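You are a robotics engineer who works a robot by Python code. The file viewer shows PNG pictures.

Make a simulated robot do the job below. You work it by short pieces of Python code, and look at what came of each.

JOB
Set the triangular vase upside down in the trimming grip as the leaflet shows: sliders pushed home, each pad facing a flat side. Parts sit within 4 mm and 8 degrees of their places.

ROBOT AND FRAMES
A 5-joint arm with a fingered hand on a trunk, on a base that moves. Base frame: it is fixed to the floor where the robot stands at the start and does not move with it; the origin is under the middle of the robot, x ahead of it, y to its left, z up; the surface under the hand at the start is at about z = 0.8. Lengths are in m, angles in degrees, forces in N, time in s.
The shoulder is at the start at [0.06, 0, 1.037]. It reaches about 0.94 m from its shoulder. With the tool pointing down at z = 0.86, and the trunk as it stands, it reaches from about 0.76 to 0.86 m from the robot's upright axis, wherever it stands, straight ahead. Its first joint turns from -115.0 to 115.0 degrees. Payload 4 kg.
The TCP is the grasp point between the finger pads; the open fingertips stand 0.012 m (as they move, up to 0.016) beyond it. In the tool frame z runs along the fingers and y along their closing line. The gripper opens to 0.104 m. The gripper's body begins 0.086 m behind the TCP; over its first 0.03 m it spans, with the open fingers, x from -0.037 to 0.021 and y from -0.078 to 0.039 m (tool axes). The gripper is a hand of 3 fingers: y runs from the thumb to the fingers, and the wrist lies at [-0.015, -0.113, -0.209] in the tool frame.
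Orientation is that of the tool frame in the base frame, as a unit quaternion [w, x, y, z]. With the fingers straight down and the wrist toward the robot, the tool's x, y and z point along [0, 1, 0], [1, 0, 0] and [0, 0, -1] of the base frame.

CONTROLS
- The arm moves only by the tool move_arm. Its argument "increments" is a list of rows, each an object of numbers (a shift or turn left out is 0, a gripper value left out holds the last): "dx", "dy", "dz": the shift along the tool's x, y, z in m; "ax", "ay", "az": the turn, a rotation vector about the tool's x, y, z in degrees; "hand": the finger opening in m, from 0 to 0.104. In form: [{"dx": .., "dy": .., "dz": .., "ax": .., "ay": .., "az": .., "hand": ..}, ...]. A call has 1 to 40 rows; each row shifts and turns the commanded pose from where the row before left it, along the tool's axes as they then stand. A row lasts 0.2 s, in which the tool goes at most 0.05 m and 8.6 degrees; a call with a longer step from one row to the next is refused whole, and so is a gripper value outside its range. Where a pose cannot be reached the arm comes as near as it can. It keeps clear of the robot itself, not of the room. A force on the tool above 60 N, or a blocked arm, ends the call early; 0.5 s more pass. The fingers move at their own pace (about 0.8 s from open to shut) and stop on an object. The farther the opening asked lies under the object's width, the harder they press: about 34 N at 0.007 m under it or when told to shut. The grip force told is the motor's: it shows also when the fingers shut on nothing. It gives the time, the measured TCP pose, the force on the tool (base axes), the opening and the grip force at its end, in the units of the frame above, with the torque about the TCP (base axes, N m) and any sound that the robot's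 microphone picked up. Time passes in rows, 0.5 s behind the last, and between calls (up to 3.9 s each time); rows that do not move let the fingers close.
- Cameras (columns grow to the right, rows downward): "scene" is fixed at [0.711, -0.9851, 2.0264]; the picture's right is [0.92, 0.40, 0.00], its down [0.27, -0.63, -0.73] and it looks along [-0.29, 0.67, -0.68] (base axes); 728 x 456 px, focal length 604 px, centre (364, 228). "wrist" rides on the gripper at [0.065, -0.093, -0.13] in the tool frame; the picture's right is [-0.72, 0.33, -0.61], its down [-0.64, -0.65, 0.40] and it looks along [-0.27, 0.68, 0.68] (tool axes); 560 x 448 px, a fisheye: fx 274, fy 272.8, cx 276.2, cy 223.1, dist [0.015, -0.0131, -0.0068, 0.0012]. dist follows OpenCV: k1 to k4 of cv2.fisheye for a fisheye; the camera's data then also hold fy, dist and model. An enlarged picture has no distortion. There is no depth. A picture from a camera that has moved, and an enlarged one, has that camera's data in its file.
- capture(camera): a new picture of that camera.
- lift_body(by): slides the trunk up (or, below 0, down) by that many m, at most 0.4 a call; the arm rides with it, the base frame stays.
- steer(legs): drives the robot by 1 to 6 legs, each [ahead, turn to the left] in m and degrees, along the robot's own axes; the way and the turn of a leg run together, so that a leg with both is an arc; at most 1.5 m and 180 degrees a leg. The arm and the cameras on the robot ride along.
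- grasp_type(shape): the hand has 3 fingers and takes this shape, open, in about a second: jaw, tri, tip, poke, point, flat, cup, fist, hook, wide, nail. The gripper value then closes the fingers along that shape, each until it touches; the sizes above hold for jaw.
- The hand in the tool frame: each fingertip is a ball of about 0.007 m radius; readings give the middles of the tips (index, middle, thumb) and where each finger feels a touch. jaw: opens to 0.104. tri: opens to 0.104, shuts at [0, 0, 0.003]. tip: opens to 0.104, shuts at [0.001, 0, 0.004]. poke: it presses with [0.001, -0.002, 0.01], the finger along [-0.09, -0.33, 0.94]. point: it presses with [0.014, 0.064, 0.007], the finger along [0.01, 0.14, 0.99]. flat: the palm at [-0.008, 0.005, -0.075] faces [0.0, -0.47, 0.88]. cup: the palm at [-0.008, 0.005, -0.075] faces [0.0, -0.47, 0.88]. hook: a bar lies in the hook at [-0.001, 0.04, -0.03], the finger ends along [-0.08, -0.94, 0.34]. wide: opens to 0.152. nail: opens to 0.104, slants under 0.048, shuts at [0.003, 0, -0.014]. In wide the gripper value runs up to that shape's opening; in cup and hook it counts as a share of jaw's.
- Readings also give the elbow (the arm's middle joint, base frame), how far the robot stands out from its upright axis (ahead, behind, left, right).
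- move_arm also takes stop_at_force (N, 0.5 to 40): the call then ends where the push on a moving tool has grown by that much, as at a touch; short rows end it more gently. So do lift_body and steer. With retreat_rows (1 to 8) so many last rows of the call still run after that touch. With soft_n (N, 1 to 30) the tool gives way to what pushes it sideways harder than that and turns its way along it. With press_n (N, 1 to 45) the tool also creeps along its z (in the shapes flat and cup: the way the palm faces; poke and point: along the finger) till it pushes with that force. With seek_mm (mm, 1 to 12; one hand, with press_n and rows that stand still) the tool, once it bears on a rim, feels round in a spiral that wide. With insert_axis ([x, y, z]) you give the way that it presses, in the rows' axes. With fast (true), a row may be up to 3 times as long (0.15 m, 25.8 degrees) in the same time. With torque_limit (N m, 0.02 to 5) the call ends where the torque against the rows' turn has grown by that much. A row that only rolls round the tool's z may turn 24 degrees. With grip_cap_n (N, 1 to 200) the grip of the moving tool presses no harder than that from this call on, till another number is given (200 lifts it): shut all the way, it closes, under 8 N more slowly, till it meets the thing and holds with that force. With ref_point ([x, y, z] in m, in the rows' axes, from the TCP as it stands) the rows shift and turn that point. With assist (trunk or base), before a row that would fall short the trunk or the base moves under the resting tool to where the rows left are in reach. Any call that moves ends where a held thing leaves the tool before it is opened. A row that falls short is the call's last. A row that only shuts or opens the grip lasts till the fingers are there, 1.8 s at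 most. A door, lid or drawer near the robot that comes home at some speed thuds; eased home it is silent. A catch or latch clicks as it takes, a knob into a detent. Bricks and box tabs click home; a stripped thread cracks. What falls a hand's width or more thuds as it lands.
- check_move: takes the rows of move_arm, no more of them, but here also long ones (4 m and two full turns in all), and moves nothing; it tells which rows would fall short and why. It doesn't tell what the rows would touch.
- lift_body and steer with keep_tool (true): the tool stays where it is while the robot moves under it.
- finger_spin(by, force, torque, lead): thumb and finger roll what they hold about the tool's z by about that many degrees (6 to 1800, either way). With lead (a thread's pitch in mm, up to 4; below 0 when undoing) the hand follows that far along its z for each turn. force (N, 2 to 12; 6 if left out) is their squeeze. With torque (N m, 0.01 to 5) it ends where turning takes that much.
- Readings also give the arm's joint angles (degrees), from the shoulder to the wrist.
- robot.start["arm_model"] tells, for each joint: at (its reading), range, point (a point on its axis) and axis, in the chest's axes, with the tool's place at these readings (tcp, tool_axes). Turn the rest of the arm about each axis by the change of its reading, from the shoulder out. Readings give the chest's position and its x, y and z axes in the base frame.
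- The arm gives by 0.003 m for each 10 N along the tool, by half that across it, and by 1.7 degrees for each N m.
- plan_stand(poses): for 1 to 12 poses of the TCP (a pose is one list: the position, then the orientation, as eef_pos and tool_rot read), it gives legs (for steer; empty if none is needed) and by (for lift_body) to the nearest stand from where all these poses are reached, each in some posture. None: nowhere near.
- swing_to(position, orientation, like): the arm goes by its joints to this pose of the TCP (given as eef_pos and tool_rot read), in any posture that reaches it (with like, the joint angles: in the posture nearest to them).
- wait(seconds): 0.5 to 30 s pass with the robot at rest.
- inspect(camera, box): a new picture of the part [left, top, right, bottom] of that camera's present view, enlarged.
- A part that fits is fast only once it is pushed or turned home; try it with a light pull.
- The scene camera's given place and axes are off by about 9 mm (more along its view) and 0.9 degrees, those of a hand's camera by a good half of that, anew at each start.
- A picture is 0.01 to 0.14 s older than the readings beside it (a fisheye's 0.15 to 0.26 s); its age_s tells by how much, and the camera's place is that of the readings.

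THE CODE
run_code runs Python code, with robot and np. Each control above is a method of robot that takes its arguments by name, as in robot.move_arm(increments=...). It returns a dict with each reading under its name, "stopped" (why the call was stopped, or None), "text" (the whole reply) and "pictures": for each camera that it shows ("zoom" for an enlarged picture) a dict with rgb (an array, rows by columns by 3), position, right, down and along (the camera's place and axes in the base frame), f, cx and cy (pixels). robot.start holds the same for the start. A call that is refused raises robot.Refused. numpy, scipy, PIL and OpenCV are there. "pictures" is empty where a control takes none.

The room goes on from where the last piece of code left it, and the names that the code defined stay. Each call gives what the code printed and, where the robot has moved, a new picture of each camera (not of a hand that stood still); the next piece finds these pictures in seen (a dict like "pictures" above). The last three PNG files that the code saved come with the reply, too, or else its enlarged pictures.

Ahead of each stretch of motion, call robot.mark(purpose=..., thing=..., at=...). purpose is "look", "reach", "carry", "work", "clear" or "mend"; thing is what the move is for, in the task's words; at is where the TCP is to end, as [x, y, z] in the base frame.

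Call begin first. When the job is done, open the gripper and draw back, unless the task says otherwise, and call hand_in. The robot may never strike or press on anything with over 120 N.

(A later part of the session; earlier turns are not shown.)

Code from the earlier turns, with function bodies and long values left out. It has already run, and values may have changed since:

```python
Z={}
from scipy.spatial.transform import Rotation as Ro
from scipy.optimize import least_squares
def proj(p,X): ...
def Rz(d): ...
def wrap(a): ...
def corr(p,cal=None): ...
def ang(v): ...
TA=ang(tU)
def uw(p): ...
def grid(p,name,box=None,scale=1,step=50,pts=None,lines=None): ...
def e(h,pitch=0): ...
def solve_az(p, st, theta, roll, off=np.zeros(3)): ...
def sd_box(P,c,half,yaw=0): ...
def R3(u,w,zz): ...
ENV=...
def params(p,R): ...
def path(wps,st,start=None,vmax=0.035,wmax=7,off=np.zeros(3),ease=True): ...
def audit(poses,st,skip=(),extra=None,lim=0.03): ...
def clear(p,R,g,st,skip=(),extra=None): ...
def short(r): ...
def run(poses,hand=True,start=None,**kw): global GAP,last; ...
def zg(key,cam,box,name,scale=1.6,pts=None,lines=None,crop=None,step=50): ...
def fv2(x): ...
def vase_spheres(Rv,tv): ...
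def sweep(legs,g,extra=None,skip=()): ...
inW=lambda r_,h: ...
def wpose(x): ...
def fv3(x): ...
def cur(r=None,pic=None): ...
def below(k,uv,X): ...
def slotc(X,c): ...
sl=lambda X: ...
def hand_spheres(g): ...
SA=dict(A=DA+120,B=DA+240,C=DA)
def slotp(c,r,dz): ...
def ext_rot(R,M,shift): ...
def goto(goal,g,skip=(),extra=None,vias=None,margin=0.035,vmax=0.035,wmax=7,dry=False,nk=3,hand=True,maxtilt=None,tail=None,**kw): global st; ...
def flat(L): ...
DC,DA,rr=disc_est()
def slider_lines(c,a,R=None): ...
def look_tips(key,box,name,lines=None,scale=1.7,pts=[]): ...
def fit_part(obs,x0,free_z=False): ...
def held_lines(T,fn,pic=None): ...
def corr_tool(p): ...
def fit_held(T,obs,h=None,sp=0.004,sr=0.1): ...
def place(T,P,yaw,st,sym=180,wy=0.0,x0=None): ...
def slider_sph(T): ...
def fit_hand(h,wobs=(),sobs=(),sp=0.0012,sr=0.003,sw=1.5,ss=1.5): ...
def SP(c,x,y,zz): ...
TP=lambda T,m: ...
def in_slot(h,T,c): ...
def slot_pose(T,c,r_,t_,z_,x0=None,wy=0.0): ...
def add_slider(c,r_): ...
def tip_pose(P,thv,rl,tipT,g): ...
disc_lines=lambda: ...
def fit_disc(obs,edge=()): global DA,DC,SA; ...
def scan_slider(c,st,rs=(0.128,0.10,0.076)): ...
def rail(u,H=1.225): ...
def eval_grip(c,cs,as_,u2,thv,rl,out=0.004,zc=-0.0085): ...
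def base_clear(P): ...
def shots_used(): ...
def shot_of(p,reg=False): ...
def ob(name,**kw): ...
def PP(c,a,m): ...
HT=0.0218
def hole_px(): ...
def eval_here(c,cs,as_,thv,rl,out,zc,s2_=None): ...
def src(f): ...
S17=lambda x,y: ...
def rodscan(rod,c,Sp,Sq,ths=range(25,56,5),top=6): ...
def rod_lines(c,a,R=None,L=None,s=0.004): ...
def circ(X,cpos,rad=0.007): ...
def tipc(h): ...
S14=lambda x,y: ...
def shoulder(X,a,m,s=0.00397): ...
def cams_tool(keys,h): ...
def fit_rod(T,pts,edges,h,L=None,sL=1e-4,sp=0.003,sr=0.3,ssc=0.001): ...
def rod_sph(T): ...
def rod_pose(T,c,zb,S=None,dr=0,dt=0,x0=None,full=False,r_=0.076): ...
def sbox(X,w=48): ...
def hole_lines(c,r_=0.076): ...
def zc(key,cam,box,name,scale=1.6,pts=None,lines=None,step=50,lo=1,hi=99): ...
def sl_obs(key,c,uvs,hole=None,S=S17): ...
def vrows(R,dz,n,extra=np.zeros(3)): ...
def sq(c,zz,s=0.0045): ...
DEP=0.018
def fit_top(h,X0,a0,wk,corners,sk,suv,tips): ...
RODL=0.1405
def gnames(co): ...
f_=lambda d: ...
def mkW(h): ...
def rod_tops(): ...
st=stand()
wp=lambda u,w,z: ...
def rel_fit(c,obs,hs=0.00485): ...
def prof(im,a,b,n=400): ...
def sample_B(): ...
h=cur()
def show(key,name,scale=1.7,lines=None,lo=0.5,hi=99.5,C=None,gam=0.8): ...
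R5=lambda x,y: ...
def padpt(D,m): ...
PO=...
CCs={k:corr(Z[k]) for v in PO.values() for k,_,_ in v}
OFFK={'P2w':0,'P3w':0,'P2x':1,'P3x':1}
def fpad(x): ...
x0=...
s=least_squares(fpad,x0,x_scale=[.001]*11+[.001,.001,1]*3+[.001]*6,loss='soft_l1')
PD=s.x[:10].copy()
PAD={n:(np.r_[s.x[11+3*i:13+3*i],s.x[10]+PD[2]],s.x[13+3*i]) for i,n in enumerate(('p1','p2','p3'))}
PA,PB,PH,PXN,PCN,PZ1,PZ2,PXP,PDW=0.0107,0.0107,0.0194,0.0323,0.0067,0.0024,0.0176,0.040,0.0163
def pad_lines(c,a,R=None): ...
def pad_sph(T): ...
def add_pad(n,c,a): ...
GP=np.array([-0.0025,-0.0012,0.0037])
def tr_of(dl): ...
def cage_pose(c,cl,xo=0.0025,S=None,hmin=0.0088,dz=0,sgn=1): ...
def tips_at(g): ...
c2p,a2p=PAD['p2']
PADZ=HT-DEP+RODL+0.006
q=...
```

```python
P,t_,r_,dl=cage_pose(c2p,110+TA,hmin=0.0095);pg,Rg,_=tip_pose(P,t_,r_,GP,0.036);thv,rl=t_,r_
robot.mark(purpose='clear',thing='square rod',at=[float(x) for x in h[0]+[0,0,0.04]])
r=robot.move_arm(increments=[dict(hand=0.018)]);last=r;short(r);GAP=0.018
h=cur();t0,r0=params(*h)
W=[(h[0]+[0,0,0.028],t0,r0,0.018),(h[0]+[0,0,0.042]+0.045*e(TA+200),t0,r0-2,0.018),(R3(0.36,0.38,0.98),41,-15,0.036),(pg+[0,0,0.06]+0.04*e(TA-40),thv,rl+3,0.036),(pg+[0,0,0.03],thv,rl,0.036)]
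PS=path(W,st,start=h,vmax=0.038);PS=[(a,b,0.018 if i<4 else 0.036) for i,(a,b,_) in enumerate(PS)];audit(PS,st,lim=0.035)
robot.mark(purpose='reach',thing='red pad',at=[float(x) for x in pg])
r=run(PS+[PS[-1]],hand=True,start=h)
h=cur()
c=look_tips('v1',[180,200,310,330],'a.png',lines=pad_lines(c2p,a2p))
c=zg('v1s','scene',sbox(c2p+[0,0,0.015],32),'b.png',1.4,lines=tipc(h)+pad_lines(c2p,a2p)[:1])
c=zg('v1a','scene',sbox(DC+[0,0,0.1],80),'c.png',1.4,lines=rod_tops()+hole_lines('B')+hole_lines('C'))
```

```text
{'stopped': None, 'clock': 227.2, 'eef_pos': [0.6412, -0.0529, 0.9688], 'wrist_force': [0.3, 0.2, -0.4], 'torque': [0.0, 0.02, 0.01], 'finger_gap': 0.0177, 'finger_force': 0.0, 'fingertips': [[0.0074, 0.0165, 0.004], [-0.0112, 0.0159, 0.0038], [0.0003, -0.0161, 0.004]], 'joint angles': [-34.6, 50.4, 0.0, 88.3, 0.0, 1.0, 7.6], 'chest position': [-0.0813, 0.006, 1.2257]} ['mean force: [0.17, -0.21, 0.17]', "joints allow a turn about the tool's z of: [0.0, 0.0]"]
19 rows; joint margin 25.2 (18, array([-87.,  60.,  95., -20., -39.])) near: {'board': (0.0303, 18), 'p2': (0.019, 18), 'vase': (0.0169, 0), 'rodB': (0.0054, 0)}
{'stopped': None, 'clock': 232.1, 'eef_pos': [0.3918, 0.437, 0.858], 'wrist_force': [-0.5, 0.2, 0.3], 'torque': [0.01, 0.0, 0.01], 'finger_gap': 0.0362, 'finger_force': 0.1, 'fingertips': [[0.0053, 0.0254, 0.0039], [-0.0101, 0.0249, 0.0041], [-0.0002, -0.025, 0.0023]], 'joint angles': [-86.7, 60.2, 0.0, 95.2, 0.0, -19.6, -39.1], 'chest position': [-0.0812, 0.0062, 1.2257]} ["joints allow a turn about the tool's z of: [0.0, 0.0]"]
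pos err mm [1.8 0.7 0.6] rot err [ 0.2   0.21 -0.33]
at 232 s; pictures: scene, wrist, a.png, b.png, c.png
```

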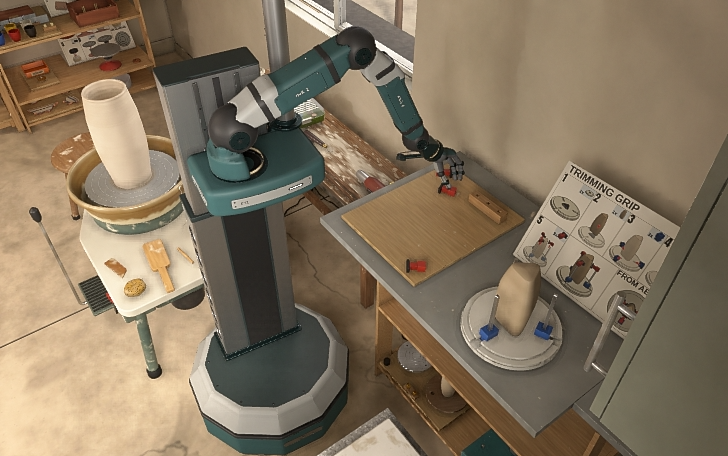

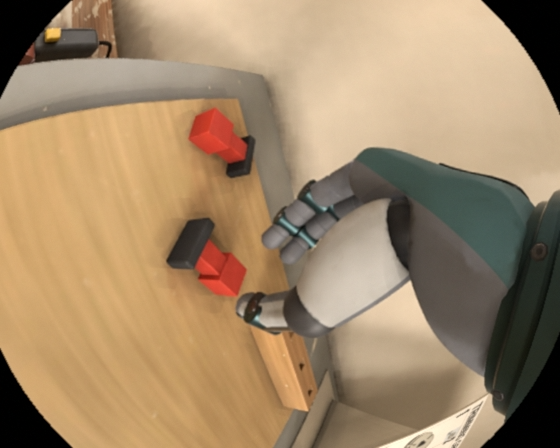

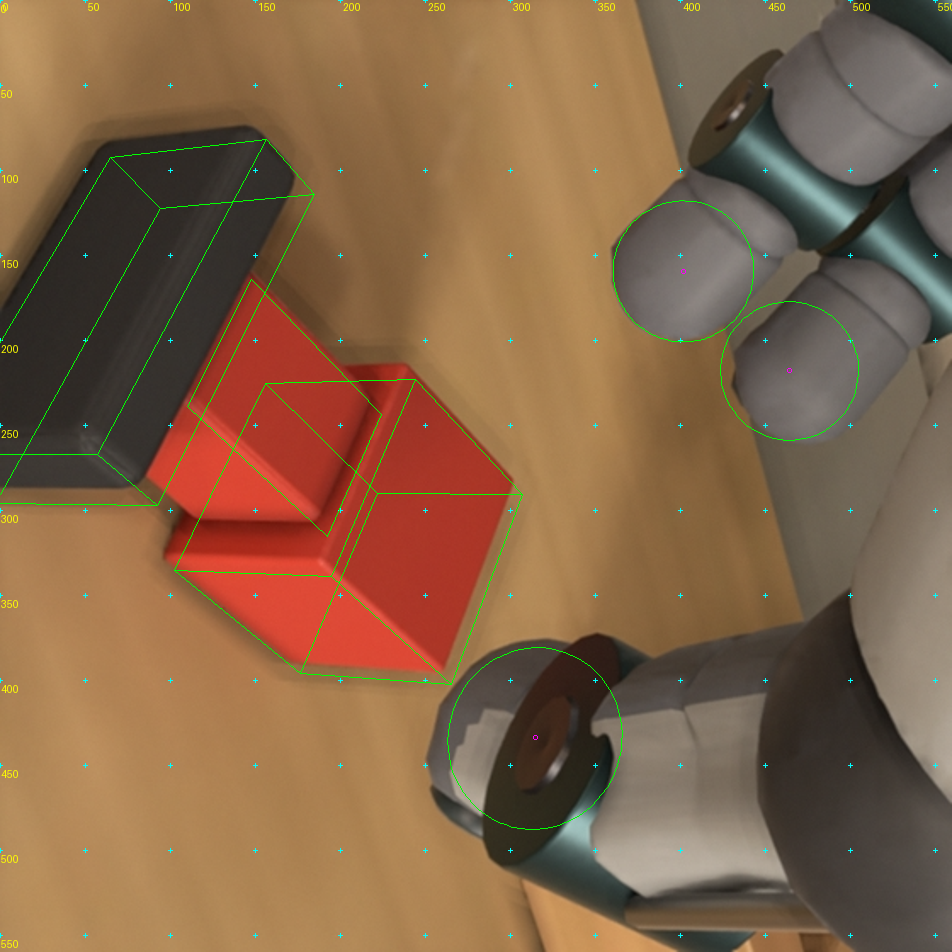

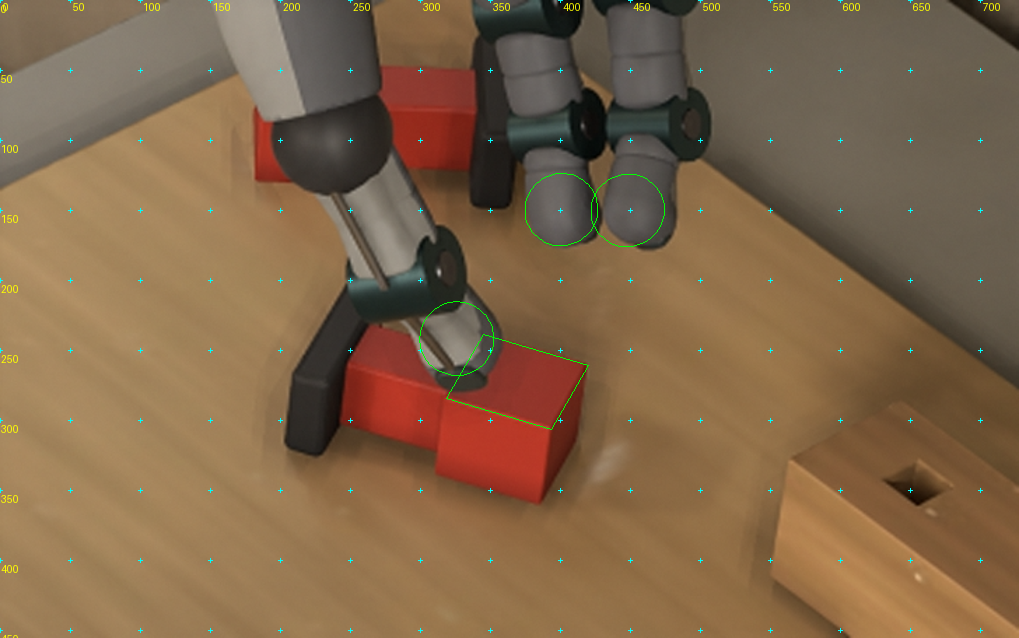

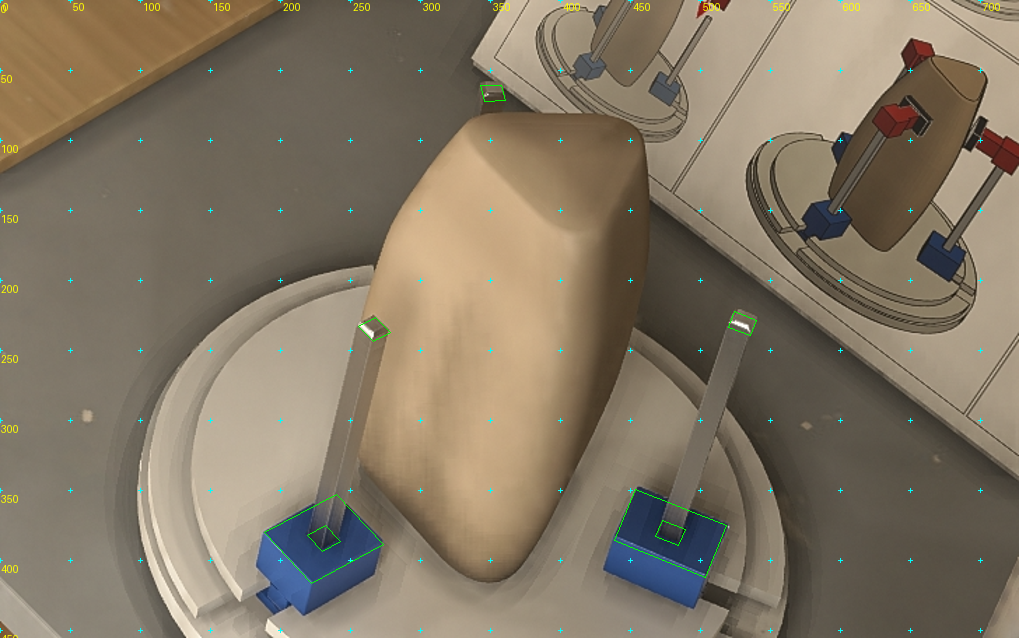

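```python
def bpt(c,a,sx,sy,lo=0): return c+Rz(a)@[sx*PA,sy*PB,-PH*lo]
for k in 'ABC': Z['top'+k]=robot.inspect(camera='scene',box=sbox(SP(k,0.076,0,HT-DEP+RODL-0.005),12))['pictures']['zoom']
h=fit_hand(cur(),[('v1',bpt(c2p,a2p,*m),S17(*uv)) for m,uv in [((1,-1),(407,362)),((-1,-1),(513,481)),((-1,1),(444,671)),((1,1),(321,560)),((1,1,1),(163,558)),((-1,1,1),(297,664))]],[('v1s',t,S14(*uv)) for t,uv in zip(last['fingertips'],[(563,210),(641,213)])],ss=4)
PS=path([(pg,thv,rl,0.036)],st,start=h,vmax=0.014)
r=run(PS+[PS[-1]],hand=False,start=h)
h=cur()
c=look_tips('v2',[190,190,330,330],'a.png',lines=pad_lines(c2p,a2p)[:1])
c=zg('v2s','scene',sbox(c2p+[0,0,0.005],28),'b.png',1.4,lines=tipc(h)+pad_lines(c2p,a2p)[:1])
```

```text
hand corr mm [ 1.6 -1.1  0.3] deg [ 0.05  0.04 -0.01] res [-0.  1.  1.  0. -0.  1.  0.  1.  1. -1. -3. -1.  1.  1. -2.  0.]
{'stopped': None, 'clock': 233.4, 'eef_pos': [0.3912, 0.4374, 0.8267], 'wrist_force': [-0.4, 0.3, -0.3], 'torque': [0.01, 0.01, 0.03], 'finger_gap': 0.0362, 'finger_force': 0.1, 'fingertips': [[0.0053, 0.0254, 0.0039], [-0.0101, 0.0249, 0.0041], [-0.0002, -0.025, 0.0023]], 'joint angles': [-86.9, 64.9, 0.0, 92.2, 0.0, -21.3, -39.3], 'chest position': [-0.0812, 0.0062, 1.2257]} ["joints allow a turn about the tool's z of: [0.0, 0.0]"]
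pos err mm [ 0.8  1.7 -0.7] rot err [ 0.04  0.04 -0.12]
at 233 s; pictures: scene, wrist, a.png, b.png
```

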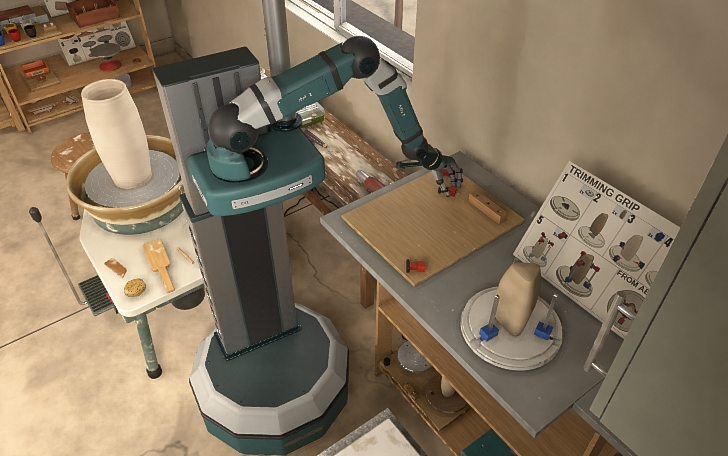

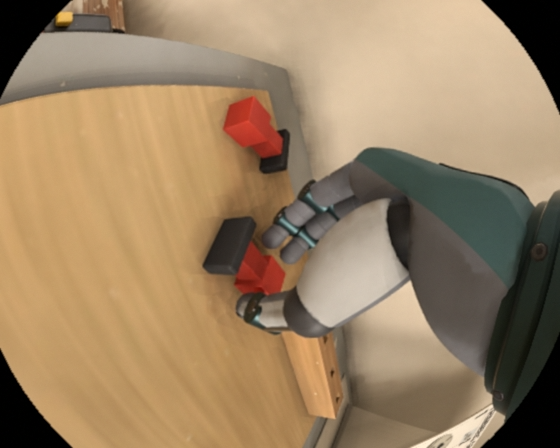

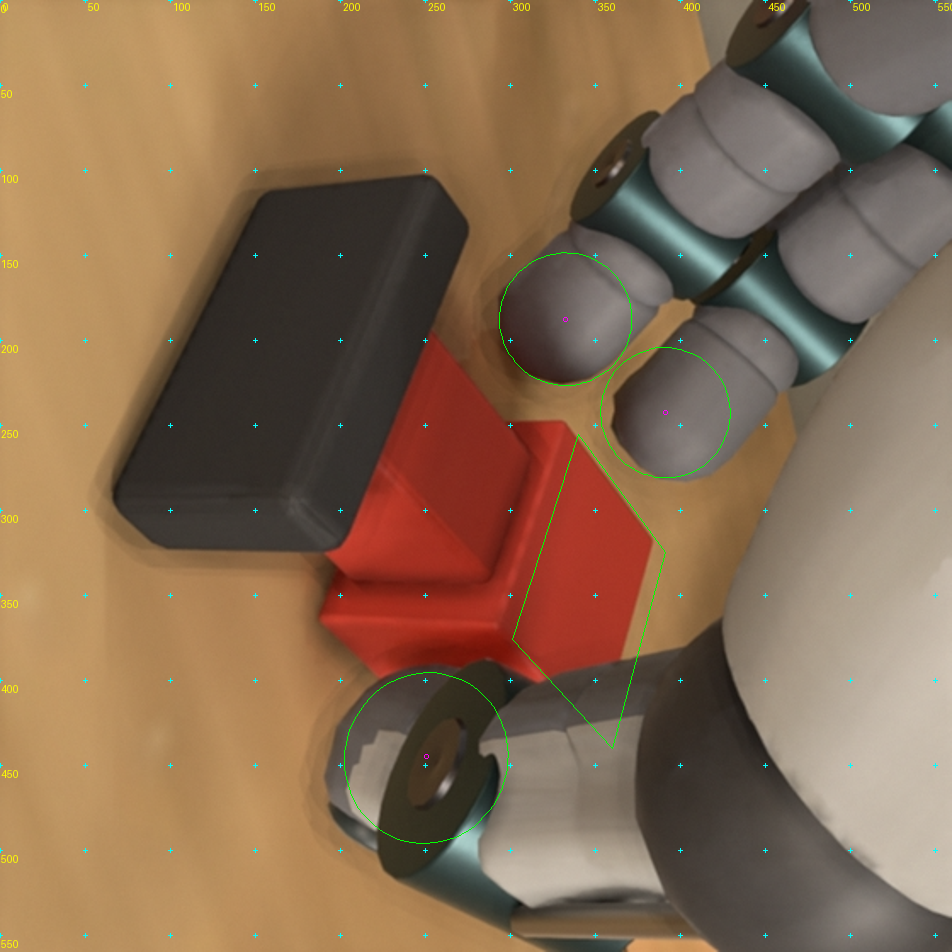

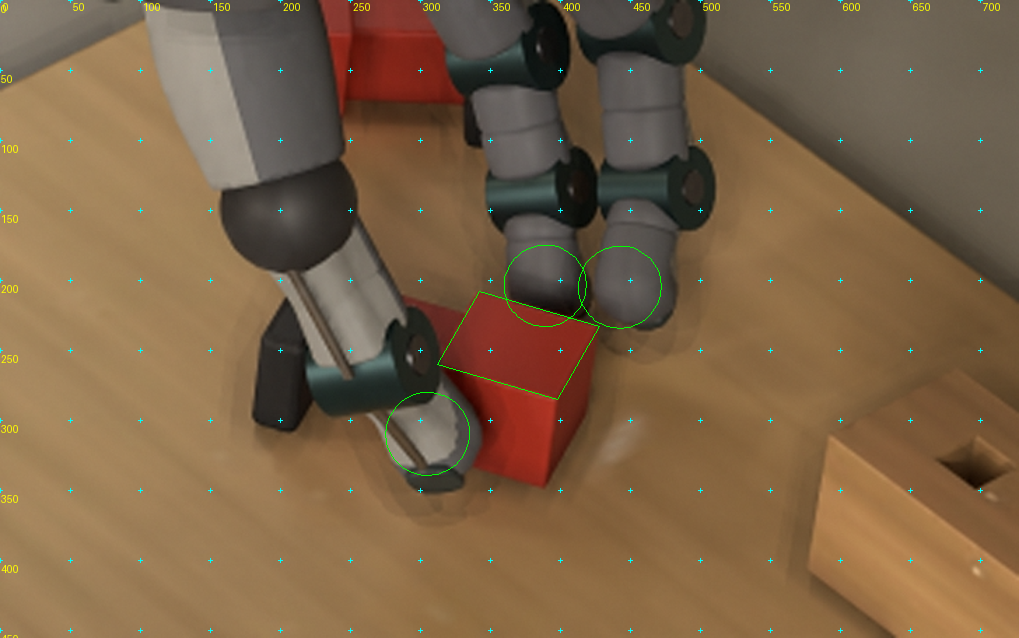

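```python
h=fit_hand(cur(),[('v2',bpt(c2p,a2p,*m),S17(*uv)) for m,uv in [((1,-1),(566,421)),((-1,-1),(654,540)),((1,1),(496,625)),((1,1,1),(319,619))]],[('v2s',t,S14(*uv)) for t,uv in zip(last['fingertips'],[(549,285),(634,288)])],ss=4)
def tips_in_pad(h,c,a,R=None):
    R=Rz(a) if R is None else R
    print('tips in pad frame (x to plate, y, height above its underside) mm',(((np.array(last['fingertips'])@h[1].T+h[0]-c)@R+[0,0,PH])*1000).round(1).tolist(),'closing line',round(ang(h[1][:,1])-TA,1),'pad',round(ang(R[:,0])-TA,1))
tips_in_pad(h,c2p,a2p)
```

```text
hand corr mm [ 1.5 -0.1  0.8] deg [-0.01  0.01  0.01] res [-1. -0.  0.  0.  1.  1. -0. -1.  1. -0. -2. -0.]
tips in pad frame (x to plate, y, height above its underside) mm [[2.8, -29.3, 9.7], [-10.8, -26.7, 16.3], [6.6, 21.1, 13.6]] closing line 109.8 pad 208.9
at 233 s; pictures: none, as the robot has not moved
```

```python
GP=np.array([-0.0025,-0.0002,0.0037])
def cpose(c,cl,g,**kw):
    P,t_,r_,dl=cage_pose(c,cl+TA,**kw);return tip_pose(P,t_,r_,GP,g)
p0=cpose(c2p,110,0.0212,xo=0.0035,hmin=0.0095)
robot.mark(purpose='work',thing='red pad',at=[float(x) for x in cpose(c2p,40,0.0212,xo=0.0035,hmin=0.0095)[0]])
r=run([p0]*4,hand=True,start=h,grip_cap_n=2)
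h=cur()
c=look_tips('v3',[190,190,330,330],'a.png',lines=pad_lines(c2p,a2p)[:1])
c=zg('v3s','scene',sbox(c2p+[0,0,0.005],28),'b.png',1.4,lines=tipc(h)+pad_lines(c2p,a2p)[:1])
```

```text
{'stopped': None, 'clock': 234.6, 'eef_pos': [0.3881, 0.4361, 0.8262], 'wrist_force': [0.2, -0.2, 0.1], 'torque': [0.04, 0.01, 0.0], 'finger_gap': 0.0219, 'finger_force': 2.2, 'fingertips': [[0.0059, 0.0157, 0.0037], [-0.0108, 0.0182, 0.0041], [0.001, -0.0198, 0.0029]], 'joint angles': [-87.0, 64.7, 0.0, 93.1, 0.0, -21.9, -39.2], 'chest position': [-0.0813, 0.0061, 1.2257]} ['mean force: [-0.17, 0.06, 0.34]', 'touch: [[0.0092, 0.0155, 0.0111], [-0.0124, 0.0105, 0.0041], [0.0018, -0.0117, 0.0021]]', "joints allow a turn about the tool's z of: [0.0, 0.0]"]
pos err mm [-1.2  0.6 -1. ] rot err [ 0.09  0.13 -0.04]
at 235 s; pictures: scene, wrist, a.png, b.png
```

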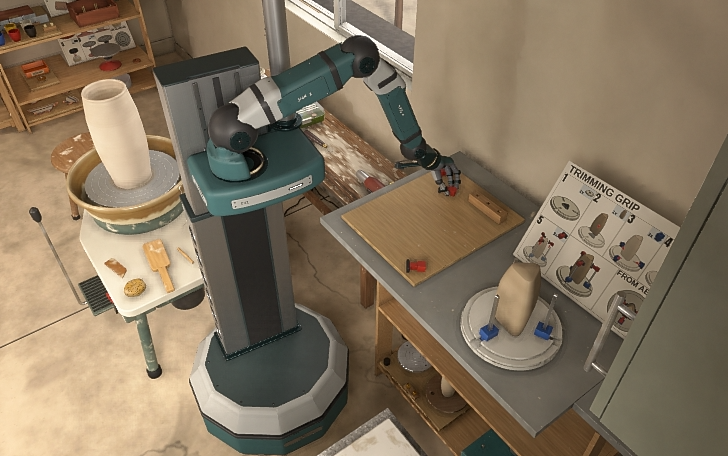

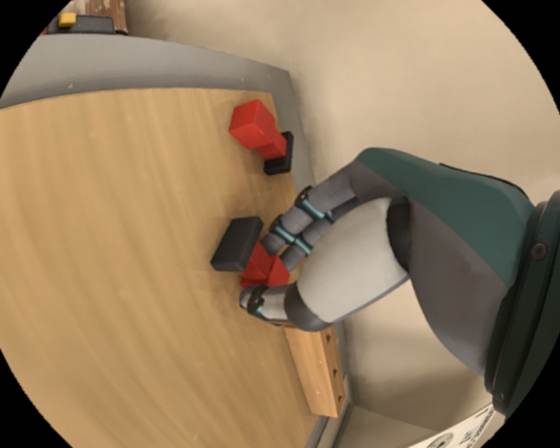

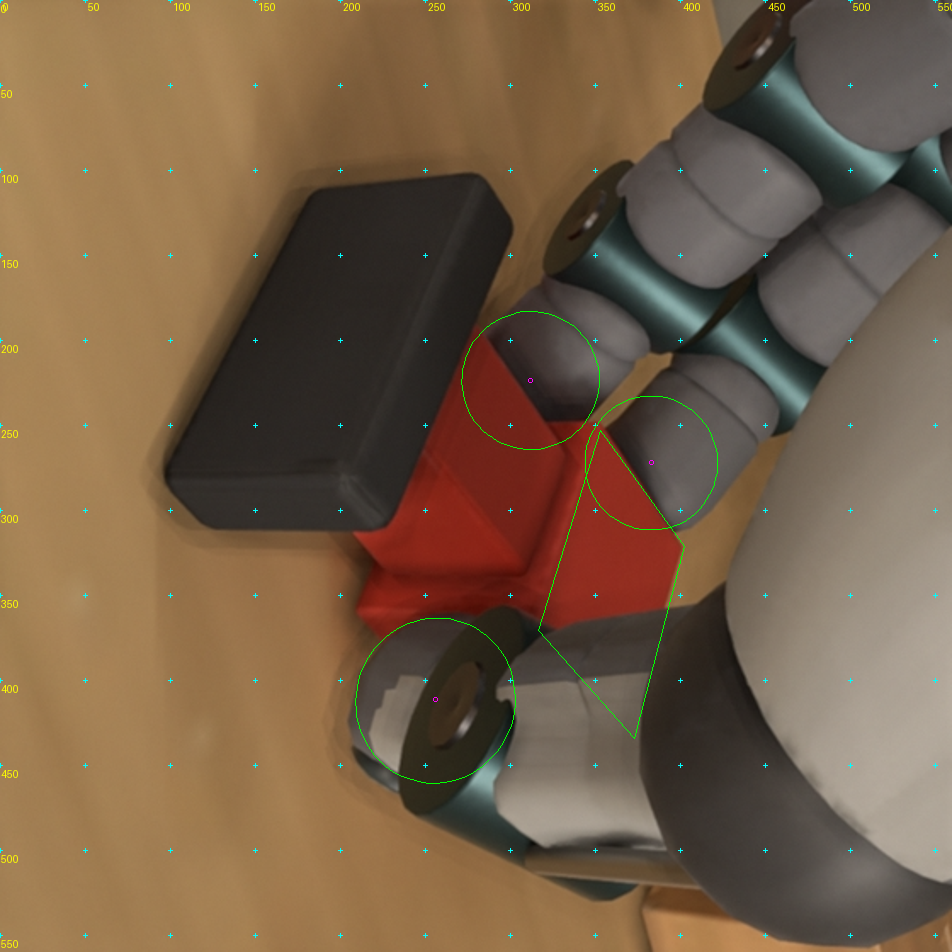

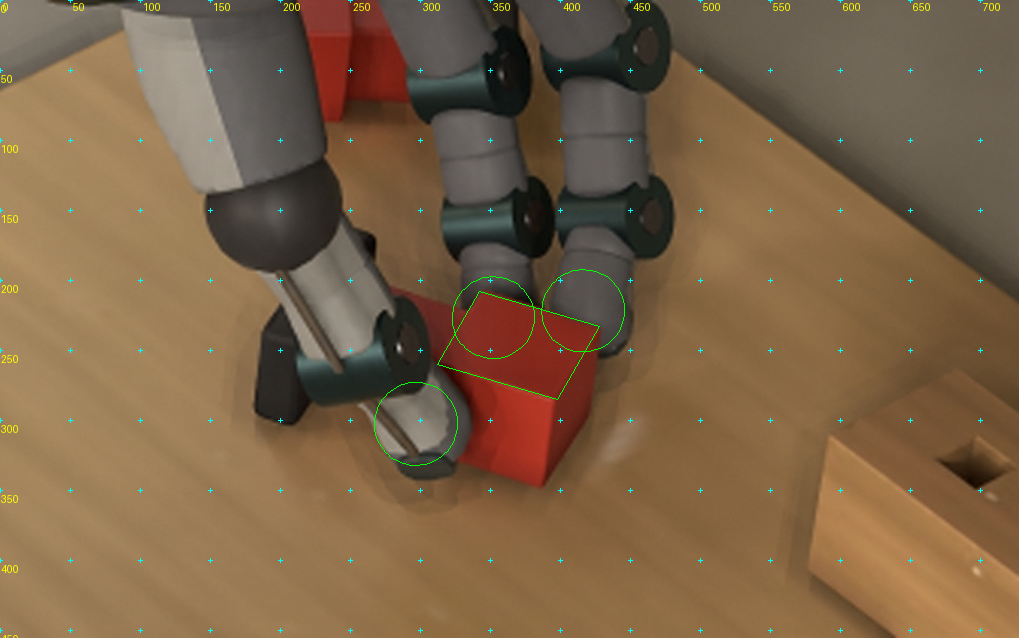

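```python
h=fit_hand(cur(),[('v3',bpt(c2p,a2p,*m),S17(*uv)) for m,uv in [((1,-1),(594,421)),((-1,-1),(682,541))]],[('v3s',t,S14(*uv)) for t,uv in zip(last['fingertips'],[(497,318),(592,312)])],ss=5)
G_=0.0243;cc=c2p.copy();PS=[cpose(cc,110,G_,xo=0.0035,hmin=0.010)]*2
for cl in np.interp(np.linspace(0,1,17)[1:],[0,0.07,0.93,1],[110,107.5,44.5,42]):
    cc=cc-0.0004*e(cl+TA);PS.append(cpose(cc,cl,G_,xo=0.0035,hmin=0.0098))
audit(PS,st,skip=('p2',));print(max(np.degrees(Ro.from_matrix(a[1].T@b[1]).magnitude()) for a,b in zip(PS,PS[1:])))
r=run(PS+[PS[-1]],hand=True,start=h,grip_cap_n=2)
h=cur()
c=look_tips('v4',[190,190,330,330],'a.png',lines=pad_lines(cc,135+TA)[:1])
c=zg('v4s','scene',sbox(c2p+[0,0,0.005],28),'b.png',1.4,lines=pad_lines(cc,135+TA)[:1])
```

```text
hand corr mm [ 1.1 -0.3  0.1] deg [0.   0.02 0.01] res [ 1.  1. -1. -1.  0.  0. -1.  0.]
18 rows; joint margin 25.1 (0, array([-87.,  65.,  93., -22., -39.])) near: {'table': (0.0155, 14), 'board': (0.0007, 14), 'rack': (0.0128, 16), 'p3': (0.0238, 1)}
6.219279102965995
{'stopped': None, 'clock': 238.7, 'eef_pos': [0.3903, 0.4321, 0.8319], 'wrist_force': [0.4, -0.4, 0.0], 'torque': [0.01, 0.0, -0.03], 'finger_gap': 0.0241, 'finger_force': 0.0, 'fingertips': [[0.0057, 0.0191, 0.0045], [-0.0103, 0.0202, 0.0039], [0.0, -0.0216, 0.0031]], 'joint angles': [-82.5, 65.3, 0.0, 96.6, 0.0, -27.7, 42.6], 'chest position': [-0.0812, 0.0061, 1.2257]} ["joints allow a turn about the tool's z of: [0.0, 0.0]"]
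pos err mm [-1.3 -0.2  0.8] rot err [-0.15 -0.23  0.47]
at 239 s; pictures: scene, wrist, a.png, b.png
```

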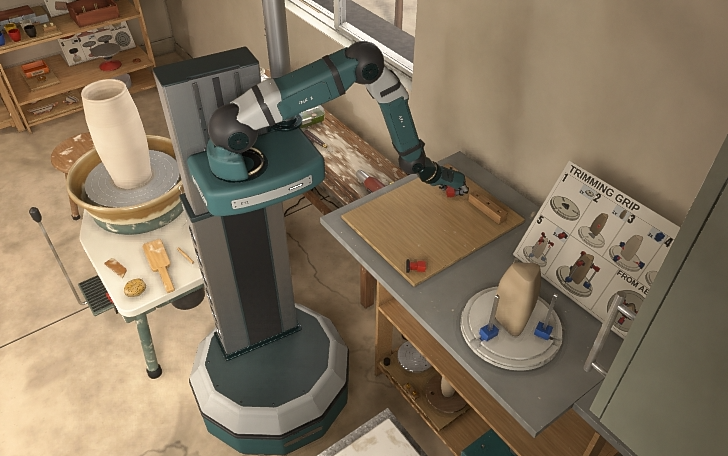

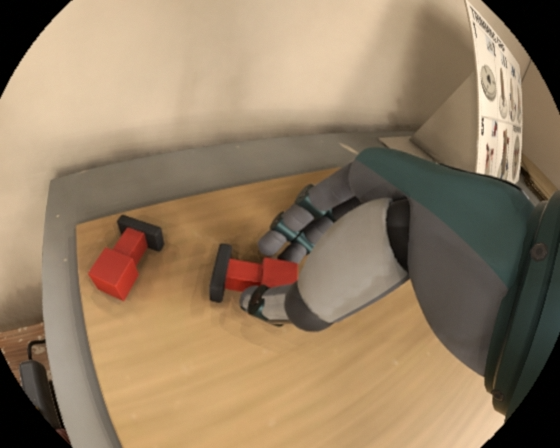

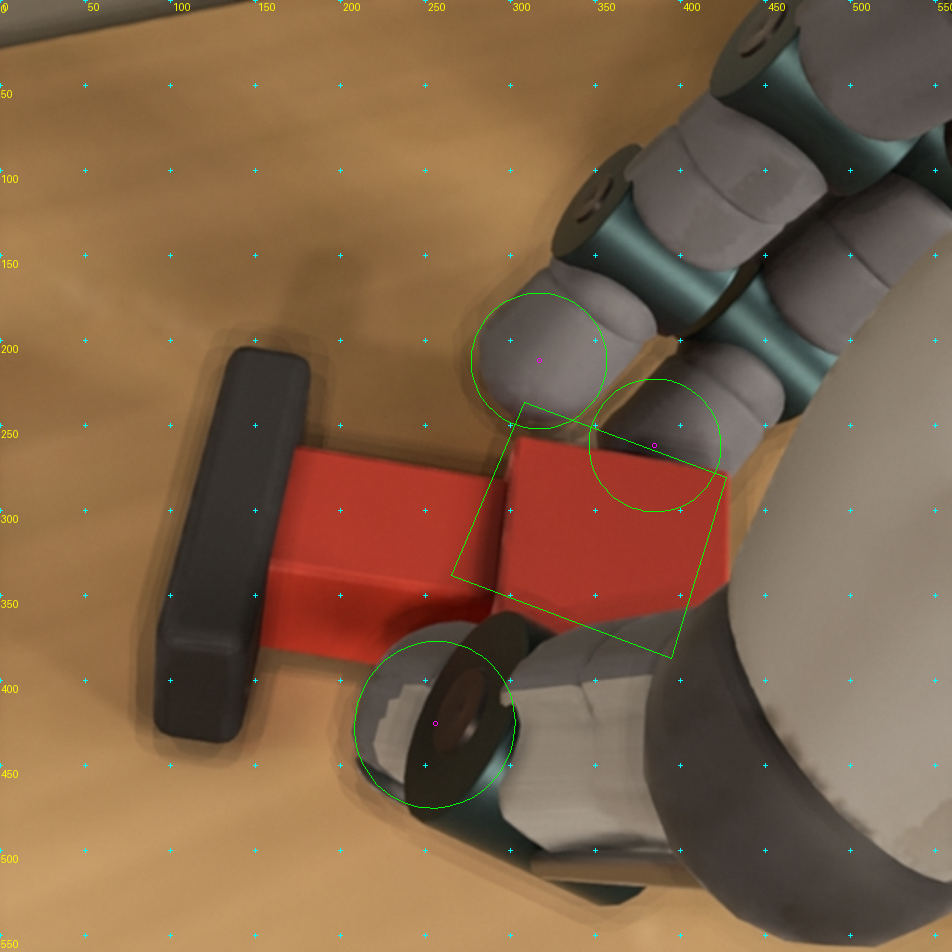

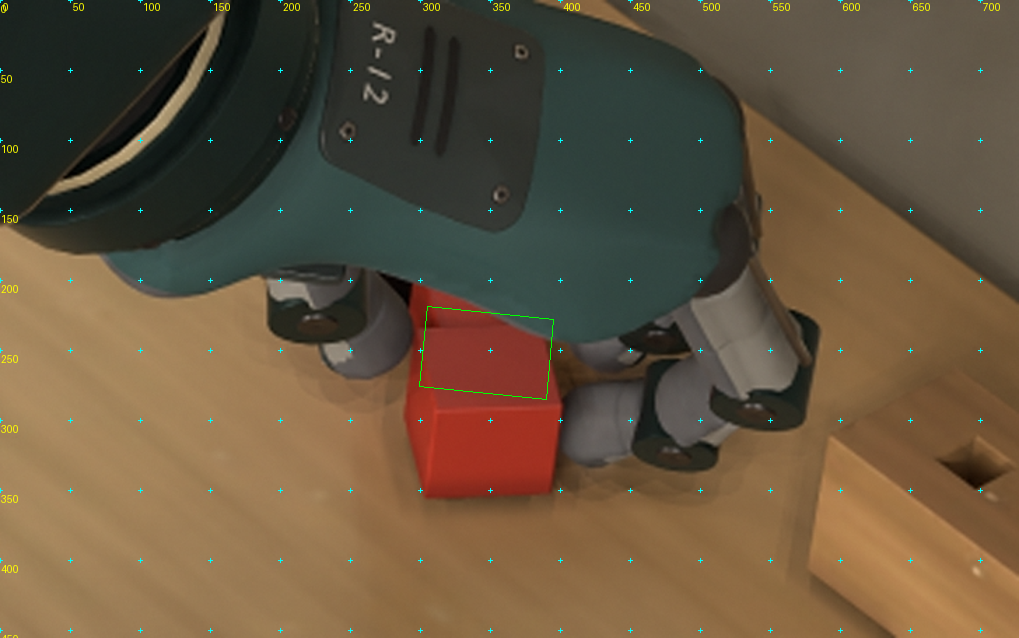

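```python
def fit_pad_flat(h,c0,a0,obs,tips=()):
    CT={k:(corr(Z[k]) if shot_of(Z[k])=='S' else corr_tool(Z[k])) for k in {o[0] for o in obs}|{t[0] for t in tips}}
    def un(x): return h[0]+x[:3],Ro.from_rotvec(x[3:6]).as_matrix()@h[1]
    def f(x):
        p,R=un(x);o=[]
        for k,S,L in obs:
            X=np.array([np.r_[x[6:8],c0[2]]+Rz(x[8])@padpt(PD,m) for m,_ in L]);uv=np.array([S(*u) for _,u in L])
            o+=list(((proj(CT[k],X) if shot_of(Z[k])=='S' else proj(CT[k],(X-p)@R))-uv).ravel()/1.5)
        for k,t,uv in tips: o+=list((proj(CT[k],(p+R@np.array(t))[None])[0]-uv)/4)
        return np.r_[o,x[:3]/0.0012,x[3:6]/0.003]
    s=least_squares(f,np.r_[np.zeros(6),c0[:2],a0],x_scale=[.001]*3+[.003]*3+[.001,.001,1],loss='soft_l1')
    print('hand',(s.x[:3]*1000).round(1),'pad',s.x[6:8].round(4),'room dir',round(s.x[8]-TA,1),'res',(f(s.x)[:-6]*1.5).round(0));return un(s.x),np.r_[s.x[6:8],c0[2]],s.x[8]
h,c2n,a2n=fit_pad_flat(cur(),cc,148+TA,[('v4',S17,[(('b',1,-1,0),(517,436)),(('b',-1,-1,0),(727,470)),(('n',1,-1,0),(296,447)),(('n',1,1,0),(270,562)),(('p',1,-1,0),(232,345)),(('p',-1,-1,0),(312,357)),(('p',1,1,0),(157,640)),(('p',-1,1,0),(244,648))]),
 ('v4s',S14,[(('b',-1,1,0),(436,409)),(('b',-1,-1,0),(562,403)),(('b',-1,1,1),(425,497)),(('b',-1,-1,1),(551,492)),(('b',1,1,0),(412,331))])])
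tips_in_pad(h,c2n,a2n)
```

```text
hand [0.3 0.1 0.7] pad [0.395  0.4256] room dir 148.6 res [ 0. -0.  1.  0. -3.  0. -2.  2.  1. -0. -1.  0.  1. -3.  2.  0.  0.  1. -0.  1. -0.  0. -1. -0.  1. -2.]
tips in pad frame (x to plate, y, height above its underside) mm [[9.4, -21.0, 18.8], [-4.7, -18.2, 11.5], [15.1, 19.7, 17.2]] closing line 42.6 pad 148.6
at 239 s; pictures: none, as the robot has not moved
```

```python
t_,r_=tr_of(-31.3);Pg=h[0]+h[1]@GP
Pa=Pg-0.004*e(a2n)+[0,0,-0.0013]
PS=[tip_pose(Pa,t_,r_,GP,G_)]+[tip_pose(Pa-d_*e(44+TA),t_,r_,GP,G_) for d_ in (0.002,0.005,0.008,0.0105)]
print(ang(PS[-1][1][:,1])-TA)
r=run(PS+[PS[-1]],hand=False,start=h)
h=cur()
c=look_tips('v5',[190,190,330,330],'a.png')
c=zg('v5s','scene',sbox(c2p+[0,0,0.005],28),'b.png',1.4)
```

```text
44.118468052299875
{'stopped': None, 'clock': 240.0, 'eef_pos': [0.3814, 0.4253, 0.8307], 'wrist_force': [0.6, 0.8, 0.3], 'torque': [0.03, -0.01, 0.0], 'finger_gap': 0.0241, 'finger_force': 0.1, 'fingertips': [[0.0057, 0.0191, 0.0045], [-0.0103, 0.0202, 0.0039], [0.0, -0.0216, 0.0031]], 'joint angles': [-82.7, 64.5, 0.0, 98.2, 0.0, -27.5, 40.7], 'chest position': [-0.0813, 0.0061, 1.2257]} ["joints allow a turn about the tool's z of: [0.0, 0.0]"]
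pos err mm [-0.7 -0.7 -1.1] rot err [ 0.18  0.08 -0.05]
at 240 s; pictures: scene, wrist, a.png, b.png
```

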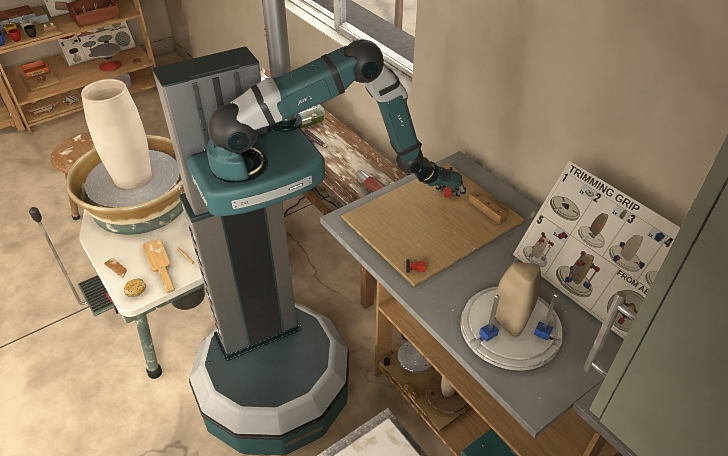

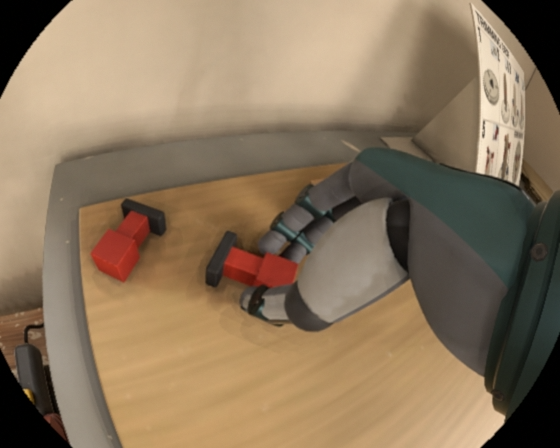

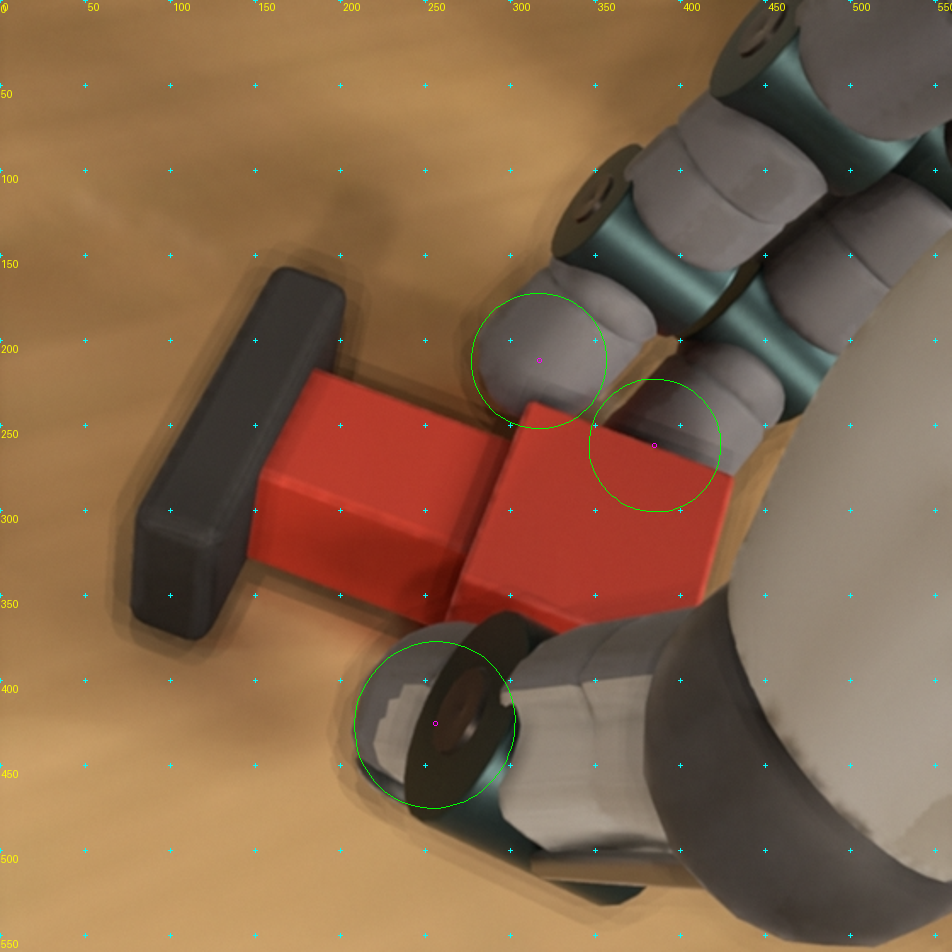

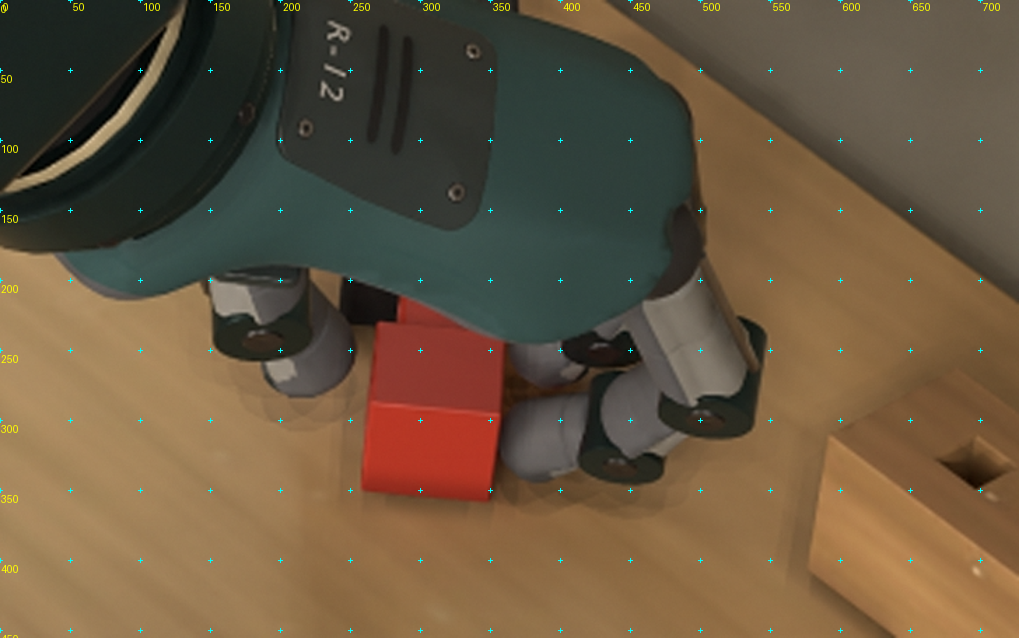

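```python
h,c2n,a2n=fit_pad_flat(cur(),c2n,135+TA,[('v5',S17,[(('b',1,-1,0),(529,400)),(('b',-1,-1,0),(733,476)),(('b',1,1,0),(461,575)),(('n',1,-1,0),(314,368)),(('n',1,1,0),(259,476)),(('n',1,1,1),(247,556)),(('p',1,-1,0),(279,263)),(('p',-1,-1,0),(350,288)),(('p',1,1,0),(134,516)),(('p',-1,1,0),(215,544))]),
 ('v5s',S14,[(('b',-1,1,0),(371,402)),(('b',-1,-1,0),(500,413)),(('b',-1,1,1),(361,490)),(('b',-1,-1,1),(489,501)),(('b',1,1,0),(378,321))])])
tips_in_pad(h,c2n,a2n)
T=(h[1].T@(c2n-h[0]),h[1].T@Rz(a2n));print(place(T,SP('B',0.076,0,PADZ),SA['B']+180,st,sym=360)[2:])
```

```text
hand [1.  0.6 1.1] pad [0.3873 0.4219] room dir 137.5 res [ 1.  1.  0.  0.  1.  1. -2.  1. -1. -1. -1. -0. -0. -0. -1.  0.  1. -1.  1. -0.  1.  1. -0. -0.  0.  0. -1. -1. -2.  0.]
tips in pad frame (x to plate, y, height above its underside) mm [[11.6, -17.7, 17.2], [-2.9, -17.9, 10.3], [8.4, 23.3, 15.9]] closing line 44.0 pad 137.5
(array([44.6746, 40.8593]), np.float64(2.4486695848435716), np.float64(0.0012112012221100446))
at 240 s; pictures: none, as the robot has not moved
```

```python
def wrow(R,d): v=R.T@np.array(d);return dict(dx=float(v[0]),dy=float(v[1]),dz=float(v[2]))
robot.mark(purpose='reach',thing='red pad',at=[float(x) for x in h[0]+0.0028*e(a2n-90)-0.0043*e(a2n)])
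r=robot.move_arm(increments=[wrow(h[1],0.0022*e(a2n-90)-0.001*e(a2n)),wrow(h[1],0.0006*e(a2n-90)-0.0033*e(a2n)+[0,0,-0.0008]),dict(dx=0),dict(hand=0.0)],grip_cap_n=7.5);last=r;short(r);GAP=0.0
h=cur()
c=look_tips('v6',[190,190,330,330],'a.png',lines=pad_lines(c2n,a2n)[:1])
c=zg('v6s','scene',sbox(c2p+[0,0,0.005],28),'b.png',1.4,lines=pad_lines(c2n,a2n)[:1])
```

```text
{'stopped': None, 'clock': 241.6, 'eef_pos': [0.3848, 0.4239, 0.8288], 'wrist_force': [0.7, 0.8, 0.5], 'torque': [-0.01, -0.01, -0.03], 'finger_gap': 0.018, 'finger_force': 6.7, 'fingertips': [[0.0064, 0.0152, 0.0038], [-0.0112, 0.0158, 0.0036], [0.0, -0.0179, 0.0029]], 'joint angles': [-82.3, 64.7, 0.0, 98.0, 0.0, -27.4, 40.4], 'chest position': [-0.0813, 0.0061, 1.2257]} ['mean force: [0.4, 0.04, 0.67]', 'touch: [[0.006, 0.0097, 0.0039], [-0.0115, 0.0109, 0.0049], [0.0003, -0.0122, 0.0031]]', "joints allow a turn about the tool's z of: [0.0, 0.0]"]
at 242 s; pictures: scene, wrist, a.png, b.png
```

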